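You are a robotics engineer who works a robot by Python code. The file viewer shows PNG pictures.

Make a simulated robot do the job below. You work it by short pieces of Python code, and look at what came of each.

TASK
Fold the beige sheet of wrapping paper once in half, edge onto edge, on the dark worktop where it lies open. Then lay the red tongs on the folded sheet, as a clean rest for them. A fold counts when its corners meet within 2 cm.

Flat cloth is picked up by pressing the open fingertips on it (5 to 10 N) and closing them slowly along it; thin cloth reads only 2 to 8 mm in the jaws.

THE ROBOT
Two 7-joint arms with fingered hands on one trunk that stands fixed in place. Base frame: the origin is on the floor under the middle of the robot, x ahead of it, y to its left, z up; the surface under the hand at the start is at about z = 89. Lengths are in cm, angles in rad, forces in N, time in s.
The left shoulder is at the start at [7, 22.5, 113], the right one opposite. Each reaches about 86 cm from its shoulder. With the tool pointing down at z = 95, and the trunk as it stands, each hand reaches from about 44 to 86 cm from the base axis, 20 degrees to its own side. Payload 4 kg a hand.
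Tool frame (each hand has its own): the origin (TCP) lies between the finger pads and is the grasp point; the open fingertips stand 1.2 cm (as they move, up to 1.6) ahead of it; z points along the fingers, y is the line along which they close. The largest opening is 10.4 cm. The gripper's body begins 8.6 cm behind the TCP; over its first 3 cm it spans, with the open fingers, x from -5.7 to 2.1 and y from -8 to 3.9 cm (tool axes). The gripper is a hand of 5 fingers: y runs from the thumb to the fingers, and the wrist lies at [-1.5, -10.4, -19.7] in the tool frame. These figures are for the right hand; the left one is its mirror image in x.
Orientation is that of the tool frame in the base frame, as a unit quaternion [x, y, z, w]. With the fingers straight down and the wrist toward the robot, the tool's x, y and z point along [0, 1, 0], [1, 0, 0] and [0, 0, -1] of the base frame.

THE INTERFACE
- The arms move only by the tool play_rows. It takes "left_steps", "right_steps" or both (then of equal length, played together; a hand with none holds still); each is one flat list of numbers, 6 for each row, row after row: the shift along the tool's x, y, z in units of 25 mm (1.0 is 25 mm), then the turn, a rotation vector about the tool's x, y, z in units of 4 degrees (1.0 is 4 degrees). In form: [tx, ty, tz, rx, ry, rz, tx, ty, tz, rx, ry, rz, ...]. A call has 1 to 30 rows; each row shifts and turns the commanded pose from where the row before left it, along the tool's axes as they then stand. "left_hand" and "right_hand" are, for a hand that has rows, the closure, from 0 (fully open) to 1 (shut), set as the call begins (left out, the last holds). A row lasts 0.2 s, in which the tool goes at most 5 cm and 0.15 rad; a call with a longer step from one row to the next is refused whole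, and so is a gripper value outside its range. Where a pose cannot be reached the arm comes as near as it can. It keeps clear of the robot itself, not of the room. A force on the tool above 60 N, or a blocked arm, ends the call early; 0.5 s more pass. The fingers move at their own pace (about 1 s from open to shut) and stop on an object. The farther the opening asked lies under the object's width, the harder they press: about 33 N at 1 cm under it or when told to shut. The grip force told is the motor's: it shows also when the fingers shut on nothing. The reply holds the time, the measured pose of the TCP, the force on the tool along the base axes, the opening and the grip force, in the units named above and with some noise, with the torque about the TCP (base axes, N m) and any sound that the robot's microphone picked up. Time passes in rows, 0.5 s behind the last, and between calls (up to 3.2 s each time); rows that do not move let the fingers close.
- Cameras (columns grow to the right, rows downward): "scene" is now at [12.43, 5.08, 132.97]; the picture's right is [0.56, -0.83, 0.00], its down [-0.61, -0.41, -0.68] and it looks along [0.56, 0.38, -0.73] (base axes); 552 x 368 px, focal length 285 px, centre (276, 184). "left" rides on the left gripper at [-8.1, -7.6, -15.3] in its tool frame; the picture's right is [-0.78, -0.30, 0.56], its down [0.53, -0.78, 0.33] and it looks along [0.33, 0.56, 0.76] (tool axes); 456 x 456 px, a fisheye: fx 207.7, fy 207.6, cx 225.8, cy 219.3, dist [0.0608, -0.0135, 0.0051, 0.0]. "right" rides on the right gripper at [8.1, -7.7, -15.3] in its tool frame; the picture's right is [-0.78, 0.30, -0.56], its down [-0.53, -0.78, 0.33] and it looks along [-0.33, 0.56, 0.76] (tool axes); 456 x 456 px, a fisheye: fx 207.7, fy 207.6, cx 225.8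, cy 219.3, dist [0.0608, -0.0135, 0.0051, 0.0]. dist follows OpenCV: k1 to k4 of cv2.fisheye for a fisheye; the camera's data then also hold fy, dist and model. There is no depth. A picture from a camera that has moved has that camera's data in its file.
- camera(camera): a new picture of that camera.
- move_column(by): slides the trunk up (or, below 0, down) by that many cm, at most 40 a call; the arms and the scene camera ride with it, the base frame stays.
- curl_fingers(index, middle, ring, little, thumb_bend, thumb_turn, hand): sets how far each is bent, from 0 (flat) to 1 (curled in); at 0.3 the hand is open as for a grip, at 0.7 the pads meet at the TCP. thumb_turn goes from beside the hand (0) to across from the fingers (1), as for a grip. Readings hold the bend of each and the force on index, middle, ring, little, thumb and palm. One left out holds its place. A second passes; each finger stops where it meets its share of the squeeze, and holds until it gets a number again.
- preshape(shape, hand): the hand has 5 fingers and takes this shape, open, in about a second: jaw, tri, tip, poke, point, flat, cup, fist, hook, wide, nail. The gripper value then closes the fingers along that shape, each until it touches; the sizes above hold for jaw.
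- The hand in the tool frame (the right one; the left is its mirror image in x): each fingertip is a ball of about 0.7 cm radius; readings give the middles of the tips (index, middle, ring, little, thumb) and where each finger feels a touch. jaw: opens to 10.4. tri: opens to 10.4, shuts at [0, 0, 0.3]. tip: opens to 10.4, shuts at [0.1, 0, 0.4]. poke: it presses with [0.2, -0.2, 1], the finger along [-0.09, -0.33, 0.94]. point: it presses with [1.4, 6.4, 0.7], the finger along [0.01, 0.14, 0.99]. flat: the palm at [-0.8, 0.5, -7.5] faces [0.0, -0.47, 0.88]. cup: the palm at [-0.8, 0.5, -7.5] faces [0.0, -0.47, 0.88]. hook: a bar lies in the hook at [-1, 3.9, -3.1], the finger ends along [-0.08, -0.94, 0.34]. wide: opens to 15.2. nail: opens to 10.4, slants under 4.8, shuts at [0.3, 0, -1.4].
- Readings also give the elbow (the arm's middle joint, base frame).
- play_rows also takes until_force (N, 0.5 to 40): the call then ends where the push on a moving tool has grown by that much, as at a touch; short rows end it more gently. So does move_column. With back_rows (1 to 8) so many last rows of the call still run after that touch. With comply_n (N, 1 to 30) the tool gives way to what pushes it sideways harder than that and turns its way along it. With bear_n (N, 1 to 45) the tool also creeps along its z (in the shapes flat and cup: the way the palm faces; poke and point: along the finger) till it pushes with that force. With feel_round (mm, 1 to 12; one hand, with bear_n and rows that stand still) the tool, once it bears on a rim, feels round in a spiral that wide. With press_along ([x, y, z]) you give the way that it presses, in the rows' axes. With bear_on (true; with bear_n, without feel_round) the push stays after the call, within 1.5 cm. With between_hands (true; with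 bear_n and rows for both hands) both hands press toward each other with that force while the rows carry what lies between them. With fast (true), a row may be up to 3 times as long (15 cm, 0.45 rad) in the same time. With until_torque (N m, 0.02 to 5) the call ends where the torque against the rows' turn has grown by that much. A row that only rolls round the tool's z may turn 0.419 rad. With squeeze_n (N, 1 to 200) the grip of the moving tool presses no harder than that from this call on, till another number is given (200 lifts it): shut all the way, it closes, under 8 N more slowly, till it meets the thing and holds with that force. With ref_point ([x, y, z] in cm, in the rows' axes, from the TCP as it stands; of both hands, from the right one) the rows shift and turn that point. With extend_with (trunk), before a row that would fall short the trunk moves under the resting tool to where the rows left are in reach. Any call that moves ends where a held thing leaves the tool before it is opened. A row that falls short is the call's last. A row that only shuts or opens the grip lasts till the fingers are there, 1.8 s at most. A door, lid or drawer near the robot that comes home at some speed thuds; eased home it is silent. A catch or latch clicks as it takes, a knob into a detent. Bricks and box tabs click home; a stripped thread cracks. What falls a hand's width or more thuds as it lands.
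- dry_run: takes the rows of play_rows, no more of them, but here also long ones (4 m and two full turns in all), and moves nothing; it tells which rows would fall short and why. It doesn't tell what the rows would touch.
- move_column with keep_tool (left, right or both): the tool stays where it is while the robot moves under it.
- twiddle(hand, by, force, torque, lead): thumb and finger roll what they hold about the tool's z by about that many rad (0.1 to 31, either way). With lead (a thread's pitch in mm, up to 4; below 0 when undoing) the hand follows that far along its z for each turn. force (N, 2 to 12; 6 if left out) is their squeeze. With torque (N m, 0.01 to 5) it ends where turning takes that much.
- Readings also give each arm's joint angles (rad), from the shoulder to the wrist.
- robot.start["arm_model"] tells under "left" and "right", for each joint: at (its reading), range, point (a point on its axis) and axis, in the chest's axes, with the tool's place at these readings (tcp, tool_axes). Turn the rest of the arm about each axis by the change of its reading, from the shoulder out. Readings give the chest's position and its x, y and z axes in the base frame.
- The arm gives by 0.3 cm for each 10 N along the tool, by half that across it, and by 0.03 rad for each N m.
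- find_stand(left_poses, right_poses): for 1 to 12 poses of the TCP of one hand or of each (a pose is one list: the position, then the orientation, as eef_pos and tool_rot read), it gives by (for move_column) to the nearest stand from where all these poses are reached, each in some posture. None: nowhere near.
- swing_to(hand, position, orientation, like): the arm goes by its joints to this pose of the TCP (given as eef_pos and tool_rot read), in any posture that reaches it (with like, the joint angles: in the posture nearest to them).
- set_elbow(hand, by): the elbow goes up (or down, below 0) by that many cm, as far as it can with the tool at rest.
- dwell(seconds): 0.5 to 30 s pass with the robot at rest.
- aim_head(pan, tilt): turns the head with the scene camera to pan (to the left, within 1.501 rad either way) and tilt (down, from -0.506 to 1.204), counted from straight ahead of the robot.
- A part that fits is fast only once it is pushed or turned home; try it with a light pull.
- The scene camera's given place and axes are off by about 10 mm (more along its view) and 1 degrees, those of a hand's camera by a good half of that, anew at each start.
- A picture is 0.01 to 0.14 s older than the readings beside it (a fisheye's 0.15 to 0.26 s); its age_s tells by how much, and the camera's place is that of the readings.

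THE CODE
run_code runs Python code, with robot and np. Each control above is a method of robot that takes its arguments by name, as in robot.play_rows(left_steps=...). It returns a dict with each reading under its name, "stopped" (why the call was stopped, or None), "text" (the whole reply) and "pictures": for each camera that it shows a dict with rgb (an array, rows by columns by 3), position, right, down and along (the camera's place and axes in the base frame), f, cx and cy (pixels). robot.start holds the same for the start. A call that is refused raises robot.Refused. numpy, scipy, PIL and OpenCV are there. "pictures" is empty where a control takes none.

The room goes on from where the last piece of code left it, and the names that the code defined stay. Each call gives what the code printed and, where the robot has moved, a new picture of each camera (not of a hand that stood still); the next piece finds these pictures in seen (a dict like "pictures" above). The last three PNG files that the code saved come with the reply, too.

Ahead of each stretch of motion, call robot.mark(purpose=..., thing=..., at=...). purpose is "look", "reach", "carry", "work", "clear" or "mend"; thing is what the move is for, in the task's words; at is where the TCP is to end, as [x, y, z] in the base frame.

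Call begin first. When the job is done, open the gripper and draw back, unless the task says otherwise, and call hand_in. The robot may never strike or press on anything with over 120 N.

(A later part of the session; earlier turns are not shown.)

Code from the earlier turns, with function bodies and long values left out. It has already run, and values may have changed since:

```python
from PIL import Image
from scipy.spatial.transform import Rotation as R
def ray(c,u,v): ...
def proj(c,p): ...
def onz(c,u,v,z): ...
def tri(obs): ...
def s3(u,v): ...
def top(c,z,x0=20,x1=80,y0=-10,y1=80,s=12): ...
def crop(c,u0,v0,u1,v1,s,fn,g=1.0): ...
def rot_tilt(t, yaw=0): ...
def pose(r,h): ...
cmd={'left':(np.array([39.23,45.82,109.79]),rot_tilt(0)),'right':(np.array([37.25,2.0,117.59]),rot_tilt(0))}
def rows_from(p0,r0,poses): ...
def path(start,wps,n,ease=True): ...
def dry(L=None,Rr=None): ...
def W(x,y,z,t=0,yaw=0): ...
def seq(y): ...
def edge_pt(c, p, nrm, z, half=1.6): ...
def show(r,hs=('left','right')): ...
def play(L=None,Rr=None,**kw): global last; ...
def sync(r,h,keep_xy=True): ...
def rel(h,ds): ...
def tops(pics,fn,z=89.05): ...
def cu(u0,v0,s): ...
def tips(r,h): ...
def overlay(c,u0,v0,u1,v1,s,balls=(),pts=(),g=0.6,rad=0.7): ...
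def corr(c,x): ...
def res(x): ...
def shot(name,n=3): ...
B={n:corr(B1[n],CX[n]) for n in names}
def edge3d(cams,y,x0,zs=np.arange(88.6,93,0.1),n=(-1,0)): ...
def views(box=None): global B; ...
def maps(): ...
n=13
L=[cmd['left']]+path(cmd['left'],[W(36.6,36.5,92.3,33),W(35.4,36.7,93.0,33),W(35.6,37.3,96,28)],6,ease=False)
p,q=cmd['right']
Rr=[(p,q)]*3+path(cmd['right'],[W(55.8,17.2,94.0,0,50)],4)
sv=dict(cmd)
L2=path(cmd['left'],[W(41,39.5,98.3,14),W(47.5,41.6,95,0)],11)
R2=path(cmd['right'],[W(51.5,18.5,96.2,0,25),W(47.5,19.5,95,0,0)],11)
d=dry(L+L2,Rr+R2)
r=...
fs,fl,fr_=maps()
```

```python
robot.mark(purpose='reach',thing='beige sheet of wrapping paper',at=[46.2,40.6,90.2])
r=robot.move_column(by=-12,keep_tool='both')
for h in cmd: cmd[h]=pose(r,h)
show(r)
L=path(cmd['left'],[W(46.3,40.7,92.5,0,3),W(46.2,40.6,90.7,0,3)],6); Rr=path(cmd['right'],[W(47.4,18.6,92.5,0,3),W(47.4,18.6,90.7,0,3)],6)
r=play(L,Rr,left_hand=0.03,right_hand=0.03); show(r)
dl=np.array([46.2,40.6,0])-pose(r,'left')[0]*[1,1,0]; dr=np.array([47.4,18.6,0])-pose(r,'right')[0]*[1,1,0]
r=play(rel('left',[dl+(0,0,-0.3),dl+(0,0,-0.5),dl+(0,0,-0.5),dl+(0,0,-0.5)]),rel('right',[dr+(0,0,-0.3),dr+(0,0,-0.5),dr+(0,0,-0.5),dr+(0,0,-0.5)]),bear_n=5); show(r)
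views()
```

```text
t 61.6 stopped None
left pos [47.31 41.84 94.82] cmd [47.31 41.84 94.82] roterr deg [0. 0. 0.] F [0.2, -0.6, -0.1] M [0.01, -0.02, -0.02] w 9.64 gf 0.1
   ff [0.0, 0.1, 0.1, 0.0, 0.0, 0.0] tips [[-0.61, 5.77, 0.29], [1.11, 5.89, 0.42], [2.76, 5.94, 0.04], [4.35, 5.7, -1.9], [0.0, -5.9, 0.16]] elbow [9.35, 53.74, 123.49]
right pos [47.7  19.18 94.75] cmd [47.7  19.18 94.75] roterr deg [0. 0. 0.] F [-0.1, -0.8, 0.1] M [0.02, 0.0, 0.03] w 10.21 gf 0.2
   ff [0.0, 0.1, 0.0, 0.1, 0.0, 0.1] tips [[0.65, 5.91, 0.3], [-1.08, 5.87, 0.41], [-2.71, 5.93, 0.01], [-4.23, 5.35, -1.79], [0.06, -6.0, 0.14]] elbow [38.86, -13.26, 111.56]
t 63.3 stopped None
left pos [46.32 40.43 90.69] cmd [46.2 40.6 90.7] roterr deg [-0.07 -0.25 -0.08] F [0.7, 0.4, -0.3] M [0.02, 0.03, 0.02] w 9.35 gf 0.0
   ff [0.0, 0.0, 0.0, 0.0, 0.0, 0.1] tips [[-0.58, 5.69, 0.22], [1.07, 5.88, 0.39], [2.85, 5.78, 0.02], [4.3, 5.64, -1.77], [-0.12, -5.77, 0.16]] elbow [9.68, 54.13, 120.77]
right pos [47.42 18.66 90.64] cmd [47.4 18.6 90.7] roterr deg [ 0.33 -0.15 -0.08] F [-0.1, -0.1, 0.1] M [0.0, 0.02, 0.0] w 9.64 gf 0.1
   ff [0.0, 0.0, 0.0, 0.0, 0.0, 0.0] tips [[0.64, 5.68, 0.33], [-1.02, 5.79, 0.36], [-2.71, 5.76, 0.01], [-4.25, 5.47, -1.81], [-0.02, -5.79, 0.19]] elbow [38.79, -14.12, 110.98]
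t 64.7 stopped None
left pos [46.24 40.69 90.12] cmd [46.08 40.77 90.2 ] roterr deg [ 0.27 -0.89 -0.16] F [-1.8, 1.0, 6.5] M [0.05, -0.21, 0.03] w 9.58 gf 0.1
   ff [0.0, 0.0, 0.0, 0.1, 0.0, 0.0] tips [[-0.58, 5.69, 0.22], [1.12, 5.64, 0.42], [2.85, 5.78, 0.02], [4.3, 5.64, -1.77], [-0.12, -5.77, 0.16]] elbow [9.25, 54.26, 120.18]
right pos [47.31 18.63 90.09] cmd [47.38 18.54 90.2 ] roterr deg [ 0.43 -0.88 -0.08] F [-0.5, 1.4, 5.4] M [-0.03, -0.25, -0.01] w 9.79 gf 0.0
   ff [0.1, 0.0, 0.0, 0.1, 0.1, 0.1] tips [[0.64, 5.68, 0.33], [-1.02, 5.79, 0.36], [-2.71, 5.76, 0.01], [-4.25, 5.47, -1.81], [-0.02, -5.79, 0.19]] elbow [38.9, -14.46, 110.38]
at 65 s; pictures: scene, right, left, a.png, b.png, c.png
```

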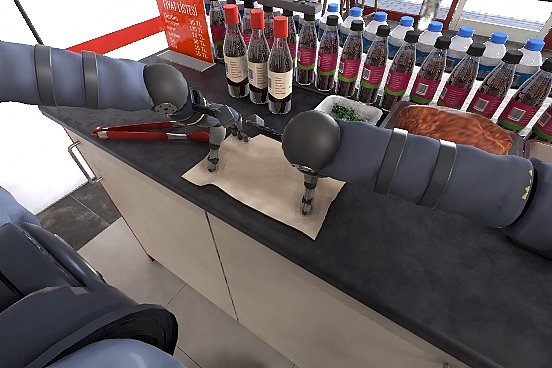

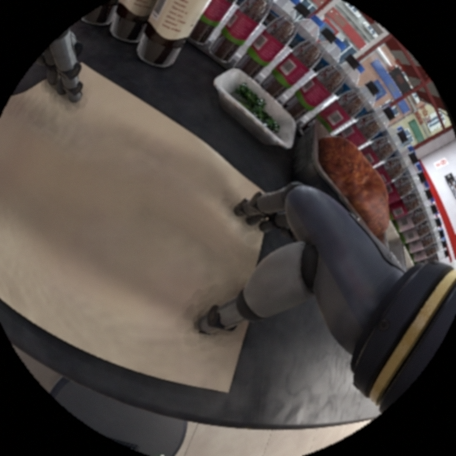

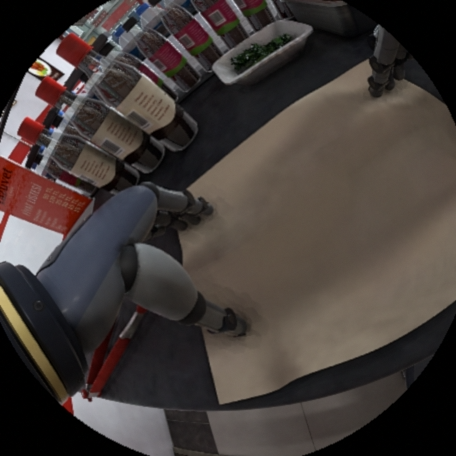

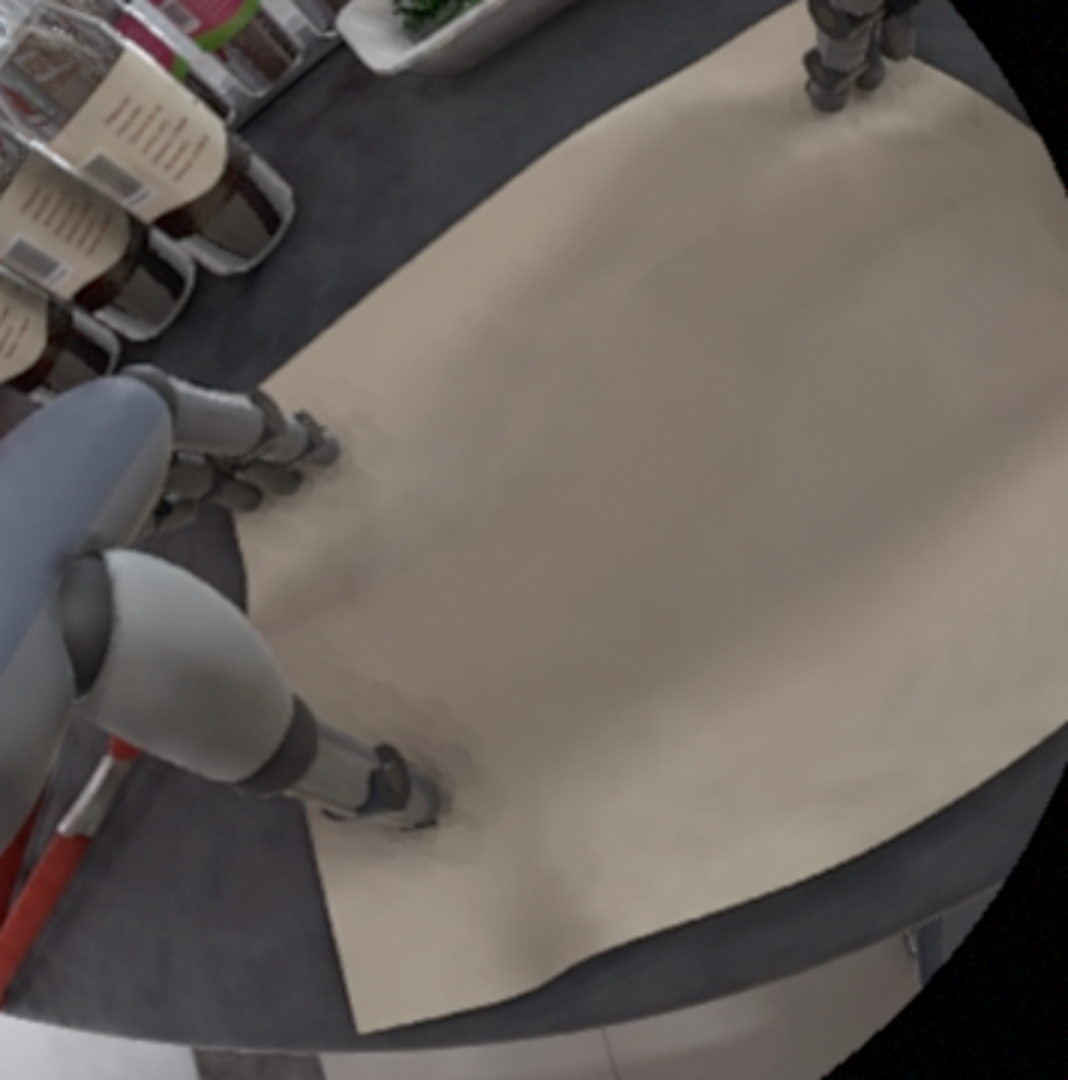

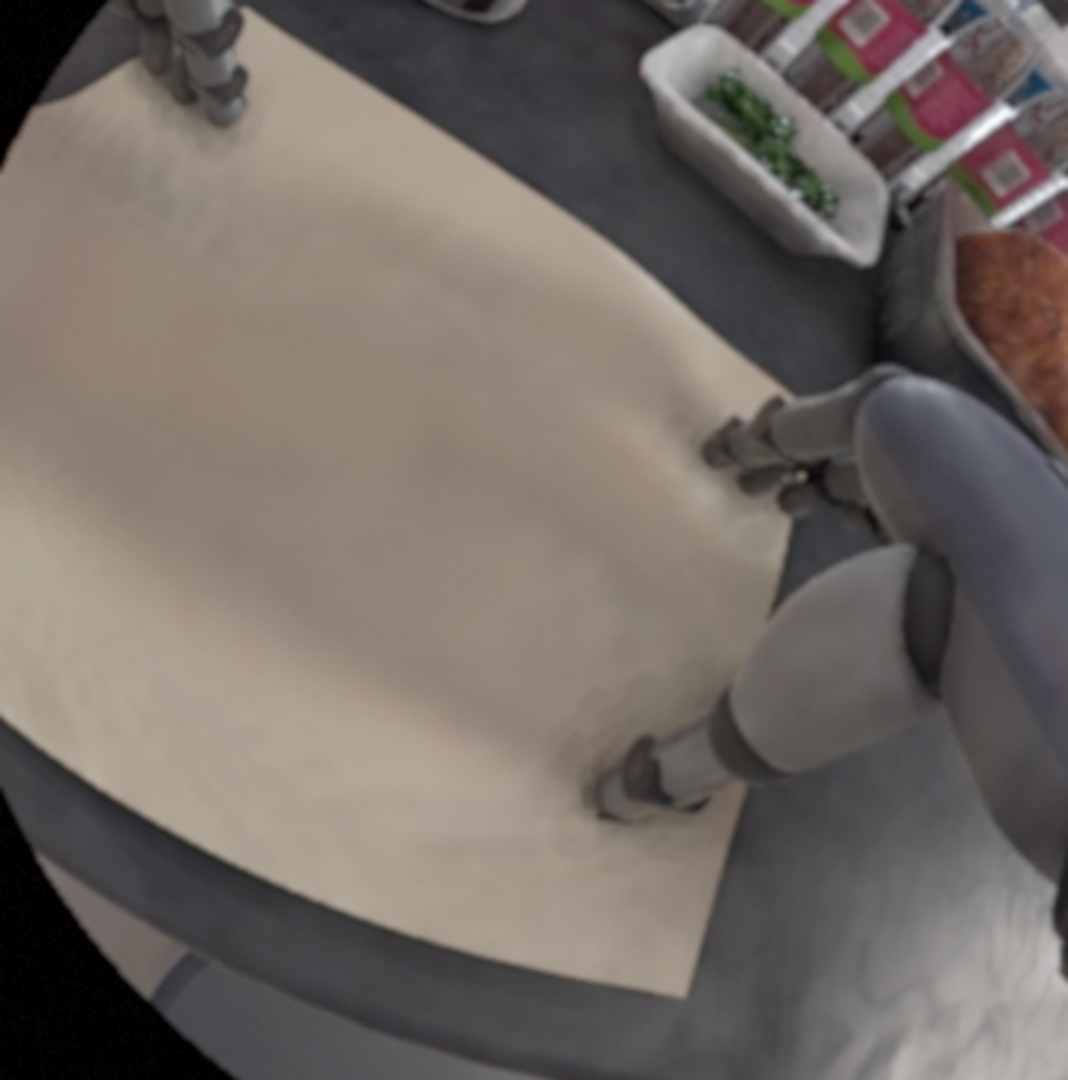

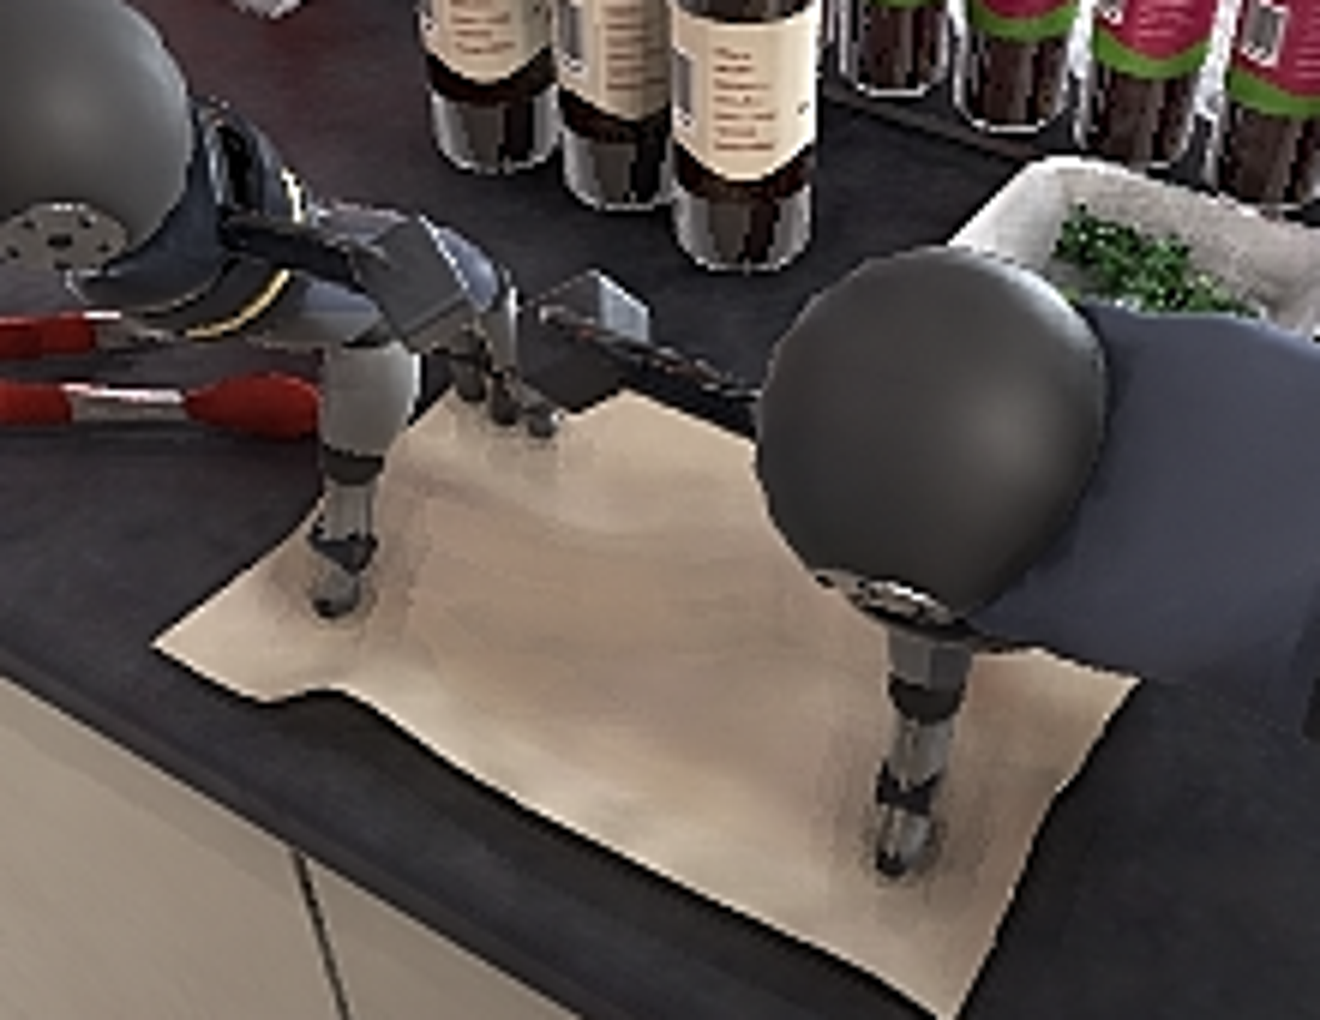

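```python
robot.mark(purpose='work',thing='beige sheet of wrapping paper',at=[46.2,40.6,90.2])
def still(h,n): return [cmd[h]]*n
def tiltrows(h,dt,n):
    p,q=cmd[h]; return [(p,q*R.from_rotvec([np.radians(dt)*(i+1)/n,0,0])) for i in range(n)]
t=tiltrows('left',1,1)[0][1]; print('check tool z',t.apply([0,0,1]))
sg=1 if t.apply([0,0,1])[0]>cmd['left'][1].apply([0,0,1])[0] else -1
r=play(tiltrows('left',sg*0.9,2),tiltrows('right',sg*0.9,2),bear_n=6); show(r)
for c in (0.14,0.28,0.42):
    r=play(still('left',2),still('right',2),bear_n=6,left_hand=c,right_hand=c); show(r)
views()
```

```text
check tool z [-0.02 -0.   -1.  ]
t 65.6 stopped None
left pos [46.24 40.73 90.1 ] cmd [46.08 40.77 90.2 ] roterr deg [ 0.23 -0.31 -0.16] F [-1.3, 0.4, 6.6] M [0.05, -0.15, -0.03] w 9.36 gf 0.2
   ff [0.1, 0.1, 0.0, 0.1, 0.1, 0.0] tips [[-0.58, 5.69, 0.22], [1.14, 5.73, 0.42], [2.85, 5.78, 0.02], [4.3, 5.64, -1.77], [0.02, -5.88, 0.03]] elbow [9.25, 54.55, 120.53]
right pos [47.32 18.51 89.98] cmd [47.38 18.54 90.2 ] roterr deg [ 0.39 -0.14 -0.16] F [-0.1, -0.3, 4.8] M [-0.04, -0.02, 0.01] w 9.75 gf 0.1
   ff [0.0, 0.1, 0.1, 0.0, 0.1, 0.0] tips [[0.65, 5.5, 0.33], [-1.02, 5.79, 0.36], [-2.71, 5.76, 0.01], [-4.25, 5.47, -1.81], [-0.02, -5.79, 0.19]] elbow [38.95, -14.6, 110.54]
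t 66.7 stopped None
left pos [46.07 40.48 90.22] cmd [46.08 40.77 90.2 ] roterr deg [ 0.22  0.18 -0.24] F [-1.9, -0.9, 8.9] M [-0.05, 0.41, 0.0] w 8.9 gf 7.2
   ff [0.0, 0.0, 0.1, 0.1, 0.9, 0.0] tips [[-0.58, 4.57, 0.51], [1.02, 5.27, 0.35], [2.84, 4.97, -0.03], [4.25, 4.98, -1.52], [0.05, -4.49, 0.37]] elbow [9.49, 54.19, 120.45]
right pos [47.   18.7  90.24] cmd [47.38 18.54 90.2 ] roterr deg [ 0.38 -0.14  0.08] F [-3.4, 0.1, 9.8] M [-0.02, 0.51, -0.01] w 9.01 gf 8.6
   ff [0.0, 0.0, 0.0, 0.0, 0.3, 0.1] tips [[0.57, 4.9, 0.61], [-1.04, 5.08, 0.39], [-2.73, 4.91, 0.01], [-4.24, 4.88, -1.61], [0.07, -4.63, 0.4]] elbow [38.98, -14.57, 110.89]
t 67.7 stopped None
left pos [46.04 40.5  90.32] cmd [46.08 40.77 90.2 ] roterr deg [ 0.22  0.01 -0.08] F [-1.6, 0.4, 5.9] M [-0.02, 0.24, -0.01] w 6.79 gf 3.4
   ff [0.0, 0.0, 0.0, 0.0, 2.7, 0.1] tips [[-0.65, 3.77, 0.56], [1.08, 4.3, 0.37], [2.72, 4.03, -0.03], [4.36, 4.18, -1.19], [-0.09, -3.61, 0.42]] elbow [9.46, 54.29, 120.39]
right pos [47.28 18.66 90.28] cmd [47.38 18.54 90.2 ] roterr deg [ 0.3  -0.06 -0.08] F [-2.2, 0.7, 6.9] M [0.03, 0.33, -0.03] w 8.5 gf 10.3
   ff [0.0, 0.0, 0.0, 0.0, 0.1, 0.0] tips [[0.64, 4.65, 0.62], [-1.0, 4.82, 0.4], [-2.7, 4.64, -0.02], [-4.29, 4.77, -1.37], [0.06, -4.0, 0.42]] elbow [38.84, -14.49, 110.9]
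t 68.8 stopped None
left pos [46.25 40.53 90.21] cmd [46.08 40.77 90.2 ] roterr deg [ 0.14 -0.07 -0.08] F [-0.4, -0.5, 6.7] M [-0.06, 0.16, 0.09] w 5.23 gf 1.3
   ff [0.1, 0.1, 0.0, 0.0, 3.2, 0.0] tips [[-0.57, 3.41, 0.41], [1.09, 3.62, 0.5], [2.73, 3.0, -0.01], [4.31, 3.19, -1.19], [0.07, -3.23, 0.36]] elbow [9.22, 54.22, 120.42]
right pos [47.23 18.77 90.25] cmd [47.38 18.54 90.2 ] roterr deg [ 0.39 -0.31  0.08] F [-0.8, 0.6, 3.5] M [-0.01, 0.11, 0.0] w 4.86 gf 3.6
   ff [0.1, 0.0, 0.0, 0.0, 0.0, 0.1] tips [[0.6, 3.16, 0.4], [-1.12, 3.39, 0.38], [-2.65, 3.25, -0.05], [-4.21, 3.39, -1.18], [0.14, -2.49, 0.2]] elbow [39.09, -14.17, 110.77]
at 69 s; pictures: scene, right, left, a.png, b.png, c.png
```

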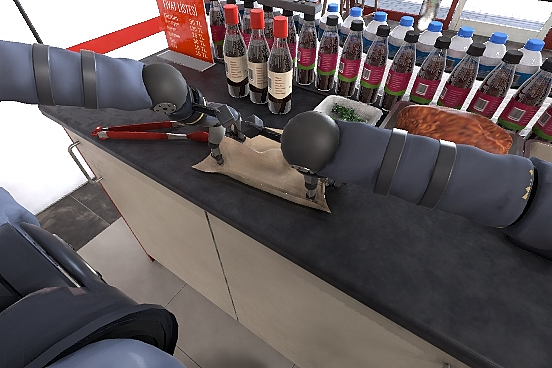

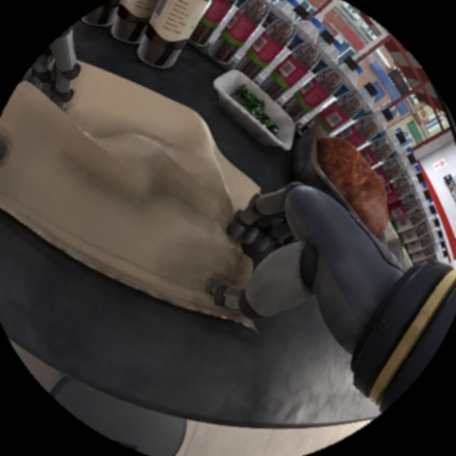

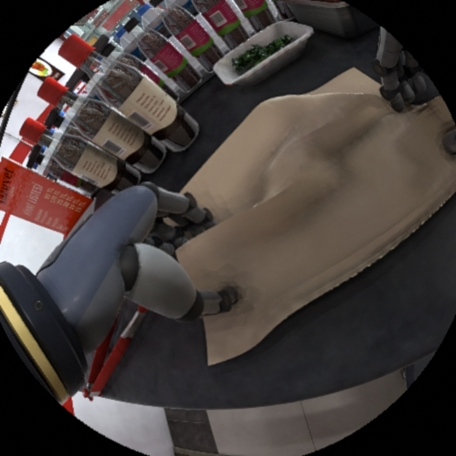

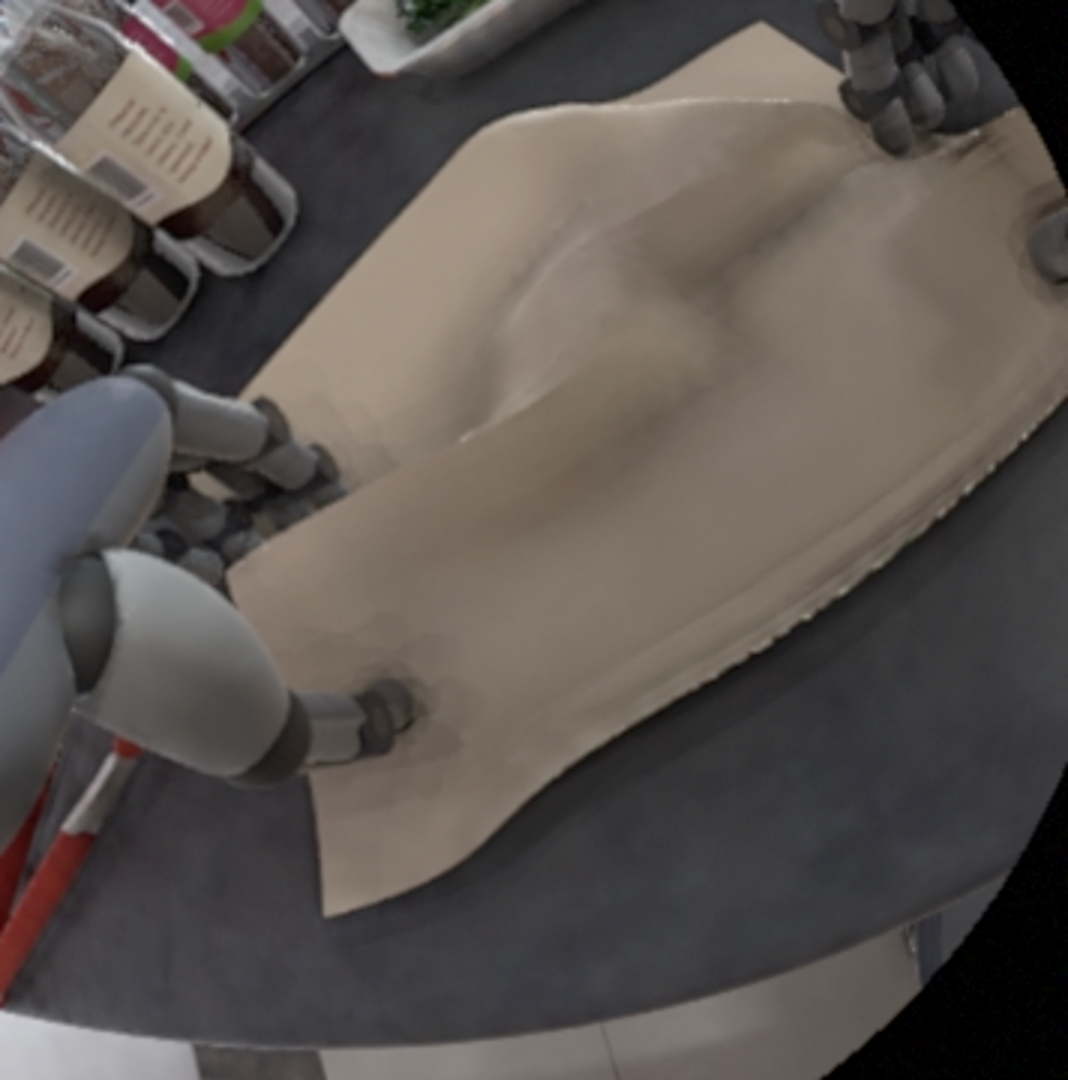

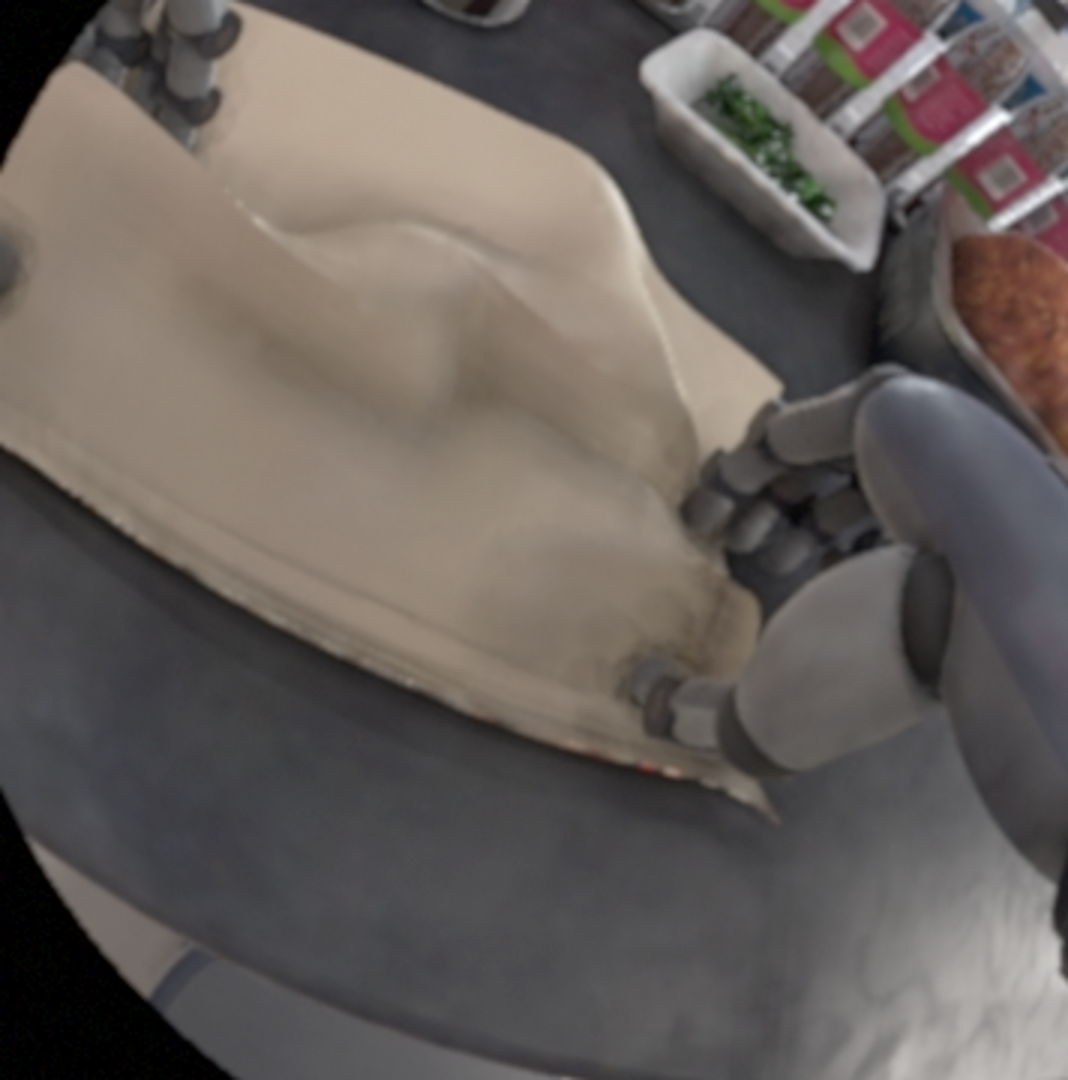

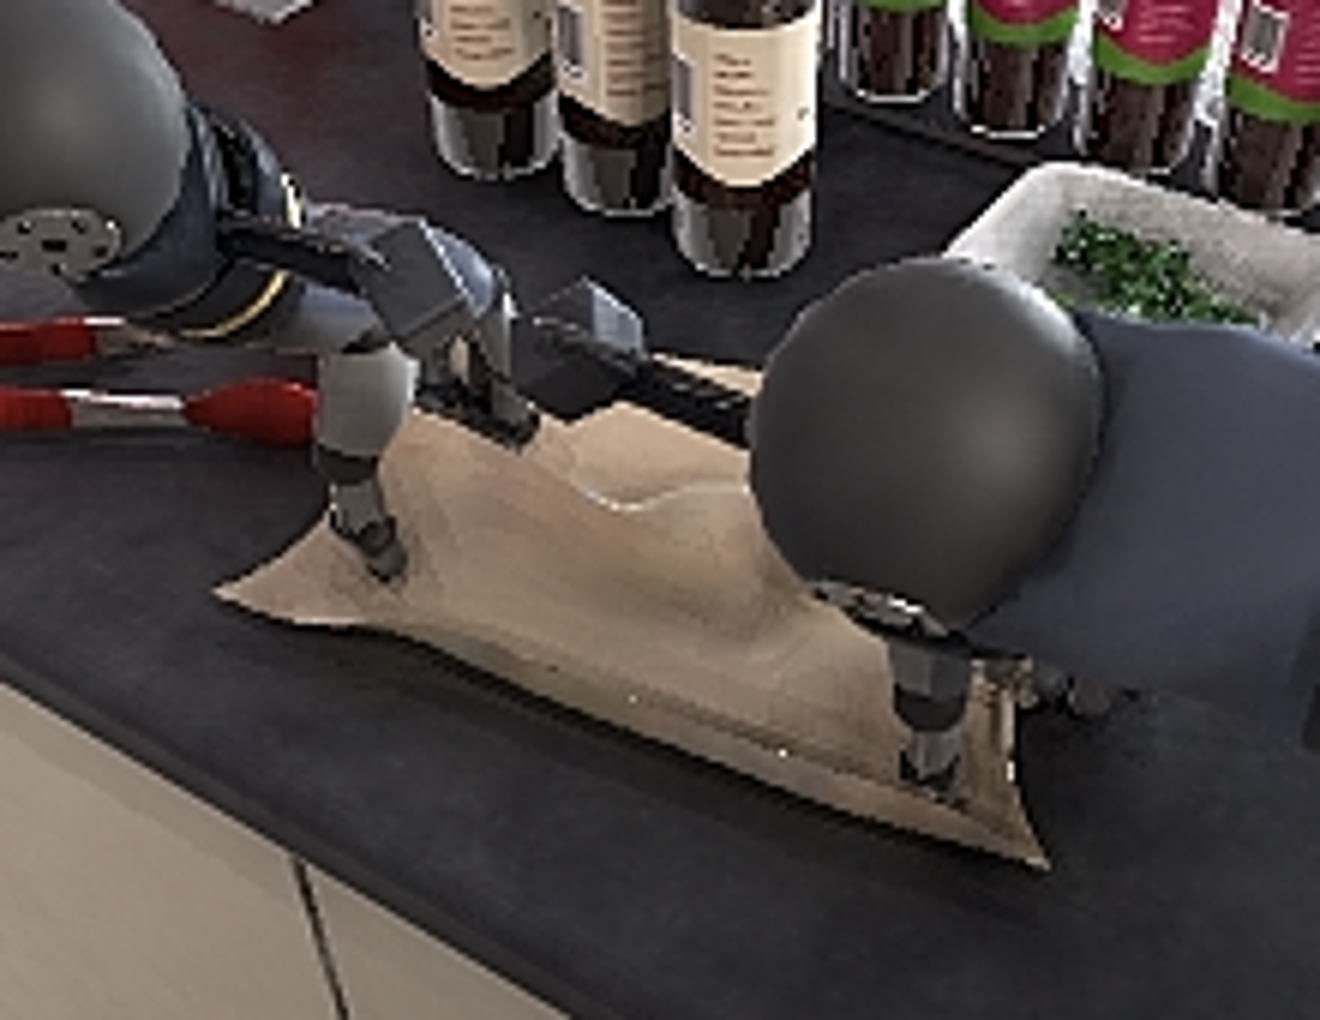

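```python
fs,fl,fr_=maps()
print('NL',tri([(B['scene'],*fs(214,592)),(B['left'],*fl(325,918))]))
print('NR',tri([(B['scene'],*fs(1050,871)),(B['right'],*fr_(781,824))]))
print('FR',tri([(B['left'],*fl(761,20)),(B['right'],*fr_(783,388))]))
print('Lridge',tri([(B['left'],*fl(226,572)),(B['right'],*fr_(75,62)),(B['scene'],*fs(412,410))]))
print('kink',tri([(B['left'],*fl(480,432)),(B['right'],*fr_(280,235)),(B['scene'],*fs(620,508))]))
print('farwave',tri([(B['left'],*fl(500,118)),(B['right'],*fr_(595,160))]))
print('Rridge',tri([(B['left'],*fl(1018,108)),(B['right'],*fr_(760,615))]))
print(tips(r,'right'),tips(r,'left'))
crop(B['right'],170,160,300,350,7,'a.png',0.6); crop(B['left'],330,50,456,190,8,'b.png',0.6)
```

```text
NL (array([37.74, 43.64, 90.64]), [array([0.2, 0.2]), array([-0.6,  0.1])])
NR (array([42.13, 13.81, 91.49]), [array([-0.,  0.]), array([ 0.1, -0.1])])
FR (array([60.17, 16.92, 88.35]), [array([-0.3, -0.5]), array([-0.4,  0.4])])
Lridge (array([48.21, 43.44, 92.04]), [array([ 0.4, -0.6]), array([-0.3,  0.9]), array([-0.2, -0.4])])
kink (array([49.29, 34.88, 90.13]), [array([-0.5, -2.8]), array([0.4, 0.1]), array([-1. ,  0.8])])
farwave (array([57.54, 29.18, 92.77]), [array([-1.1, -1.4]), array([-1. ,  1.4])])
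Rridge (array([48.27, 16.16, 90.59]), [array([0.7, 0.8]), array([ 0.3, -0.8])])
[[50.36 19.54 89.92]
 [50.68 17.84 89.94]
 [50.62 16.3  90.35]
 [50.82 14.74 91.47]
 [44.74 18.78 90.  ]] [[49.69 40.14 89.86]
 [49.82 41.8  89.77]
 [49.11 43.41 90.28]
 [49.2  44.99 91.46]
 [43.03 40.44 89.8 ]]
at 69 s; pictures: a.png, b.png
```

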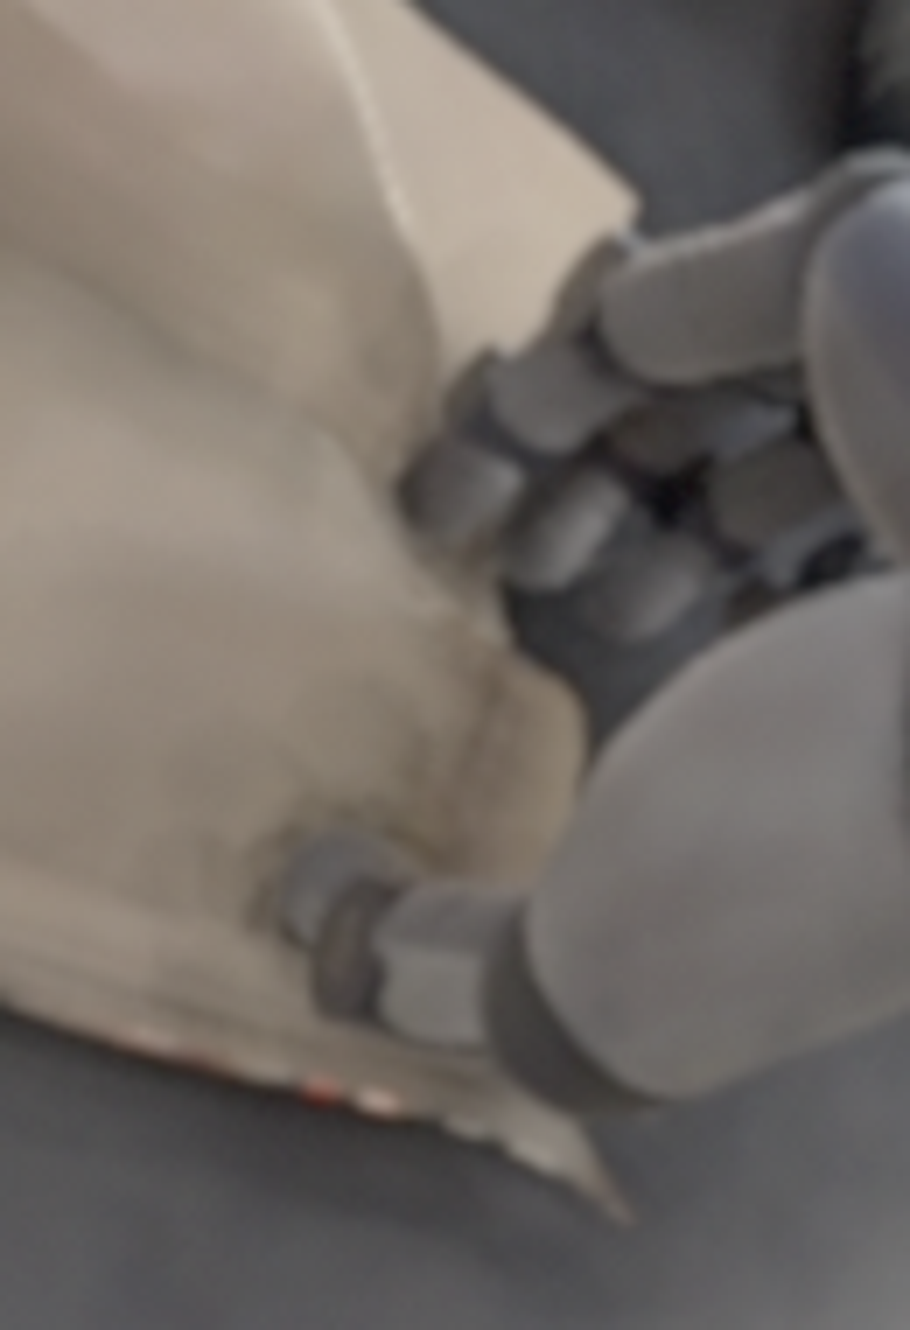

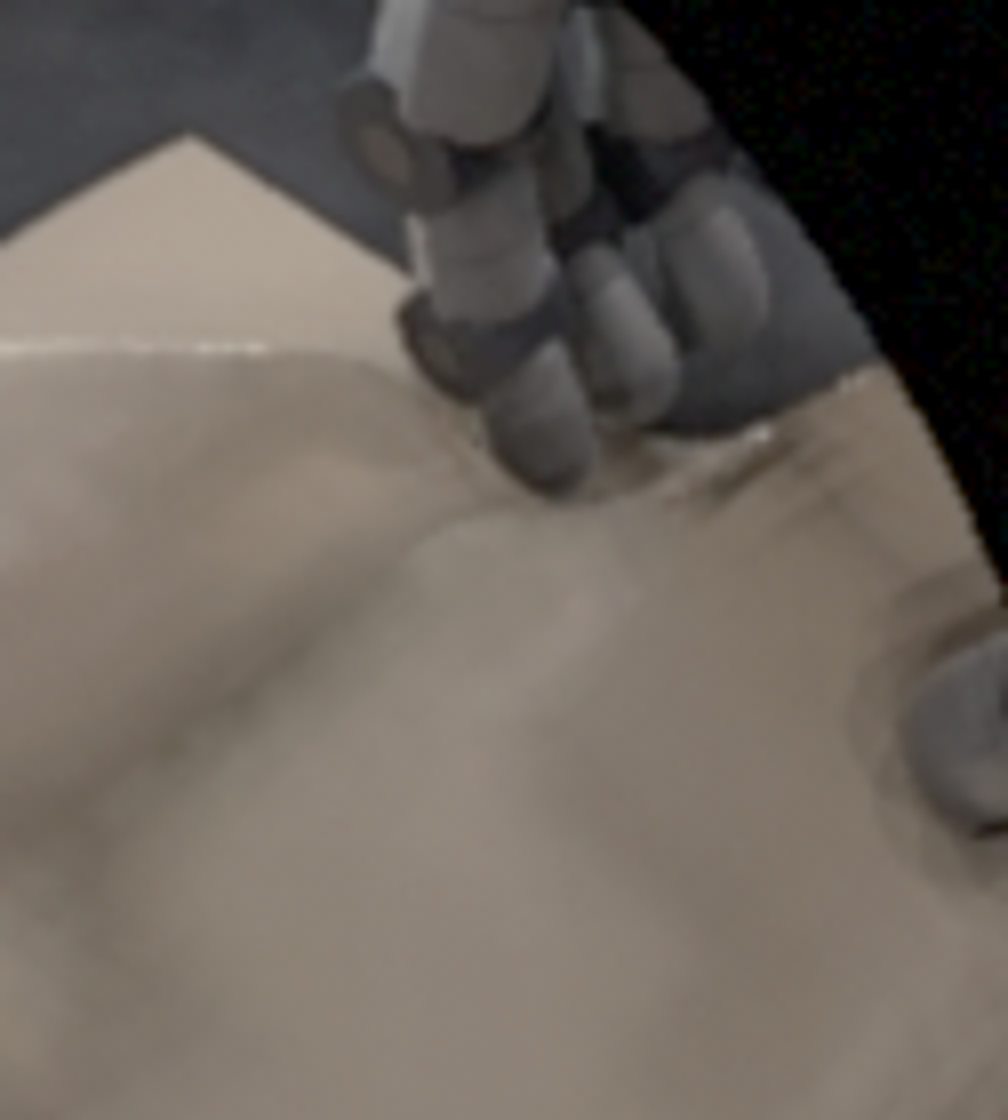

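```python
import datetime
robot.mark(purpose='mend',thing='beige sheet of wrapping paper',at=[46.2,33,95])
def shift_tilt(h,d,dt,n):
    p,q=cmd[h]; return [(p+np.array(d,float)*(i+1)/n,q*R.from_rotvec([sg*np.radians(dt)*(i+1)/n,0,0])) for i in range(n)]
r=play(shift_tilt('left',(0,-2.2,0),-0.7,3),shift_tilt('right',(0,-2.2,0),-0.7,3),bear_n=5,left_hand=0.3,right_hand=0.28); show(r)
r=play(shift_tilt('left',(0.3,-5.3,0),0,6),shift_tilt('right',(0,-5.3,0),0,6),bear_n=5,left_hand=0.22,right_hand=0.14); show(r)
for h in cmd: cmd[h]=(pose(r,h)[0]-[0,0,0.15],cmd[h][1])
up=[(0,0,z) for z in (0.8,2.2,3.8,5.0,5.6)]
r=play(rel('left',up),rel('right',up)); show(r)
FOC=np.array([47,24,92.])
def views():
    global B,fs
    B={k:shot(k,3) for k in ['scene','left','right']}
    crop(B['left'],100,60,456,420,3,'a.png',0.7); crop(B['right'],0,60,356,420,3,'b.png',0.7)
    uv=proj(B['scene'],FOC).astype(int); u0,v0=max(0,uv[0]-115),max(0,uv[1]-90)
    crop(B['scene'],u0,v0,u0+230,v0+185,6,'c.png',1.0); fs=cu(u0,v0,6)
views()
```

```text
t 70.1 stopped None
left pos [46.31 38.49 90.18] cmd [46.08 38.57 90.2 ] roterr deg [ 0.01 -0.61  0.08] F [-0.4, 0.6, 3.2] M [0.04, 0.0, 0.05] w 7.73 gf 9.9
   ff [0.0, 0.0, 0.0, 0.0, 0.1, 0.1] tips [[-0.6, 4.41, 0.43], [1.1, 4.33, 0.46], [2.71, 4.3, -0.02], [4.24, 4.25, -1.38], [0.03, -4.76, 0.22]] elbow [10.2, 54.51, 119.25]
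right pos [47.46 16.53 90.16] cmd [47.38 16.34 90.2 ] roterr deg [ 0.17 -0.44 -0.08] F [-0.5, 0.9, 2.3] M [-0.01, -0.1, -0.03] w 7.75 gf 1.2
   ff [0.0, 0.0, 0.0, 0.0, 0.0, 0.1] tips [[0.65, 4.55, 0.34], [-1.1, 4.4, 0.42], [-2.72, 4.5, 0.02], [-4.32, 4.62, -1.4], [-0.03, -5.09, 0.19]] elbow [39.42, -16.68, 110.53]
t 72.0 stopped None
left pos [46.41 33.21 90.3 ] cmd [46.38 33.27 90.2 ] roterr deg [ 0.01 -0.45 -0.08] F [-1.0, 0.7, 6.8] M [0.01, 0.08, -0.02] w 7.57 gf 3.5
   ff [0.0, 0.0, 0.0, 0.0, 3.0, 0.0] tips [[-0.47, 4.21, 0.5], [1.1, 4.38, 0.47], [2.71, 4.3, -0.02], [4.39, 4.42, -1.28], [0.08, -3.96, 0.43]] elbow [14.67, 53.11, 122.04]
right pos [47.17 11.13 90.14] cmd [47.38 11.04 90.2 ] roterr deg [ 0.24 -0.04 -0.08] F [-0.2, 0.2, 6.8] M [-0.05, 0.11, -0.01] w 8.61 gf 2.7
   ff [0.0, 0.0, 0.1, 0.1, 0.1, 0.0] tips [[0.62, 4.75, 0.45], [-1.02, 4.85, 0.43], [-2.7, 4.75, 0.03], [-4.25, 4.66, -1.39], [0.15, -4.5, 0.4]] elbow [39.84, -21.9, 110.93]
t 73.7 stopped None
left pos [46.47 33.2  95.55] cmd [46.41 33.21 95.75] roterr deg [-0.08 -0.37 -0.08] F [-1.0, 0.0, 0.9] M [0.03, 0.0, -0.01] w 8.16 gf 0.2
   ff [0.1, 0.1, 0.1, 0.0, 0.1, 0.0] tips [[-0.63, 4.79, 0.35], [1.11, 4.91, 0.38], [2.64, 4.81, 0.0], [4.15, 4.8, -1.48], [0.01, -4.79, 0.33]] elbow [12.29, 53.18, 123.67]
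right pos [47.36 11.2  95.53] cmd [47.17 11.13 95.59] roterr deg [ 0.08 -0.2  -0.08] F [0.2, 0.2, -0.3] M [-0.01, -0.03, 0.01] w 9.03 gf 0.0
   ff [0.0, 0.0, 0.0, 0.1, 0.0, 0.0] tips [[0.63, 5.09, 0.35], [-1.05, 5.17, 0.37], [-2.67, 5.16, 0.03], [-4.27, 5.1, -1.62], [0.01, -5.32, 0.29]] elbow [40.07, -21.83, 114.27]
at 74 s; pictures: scene, right, left, a.png, b.png, c.png
```

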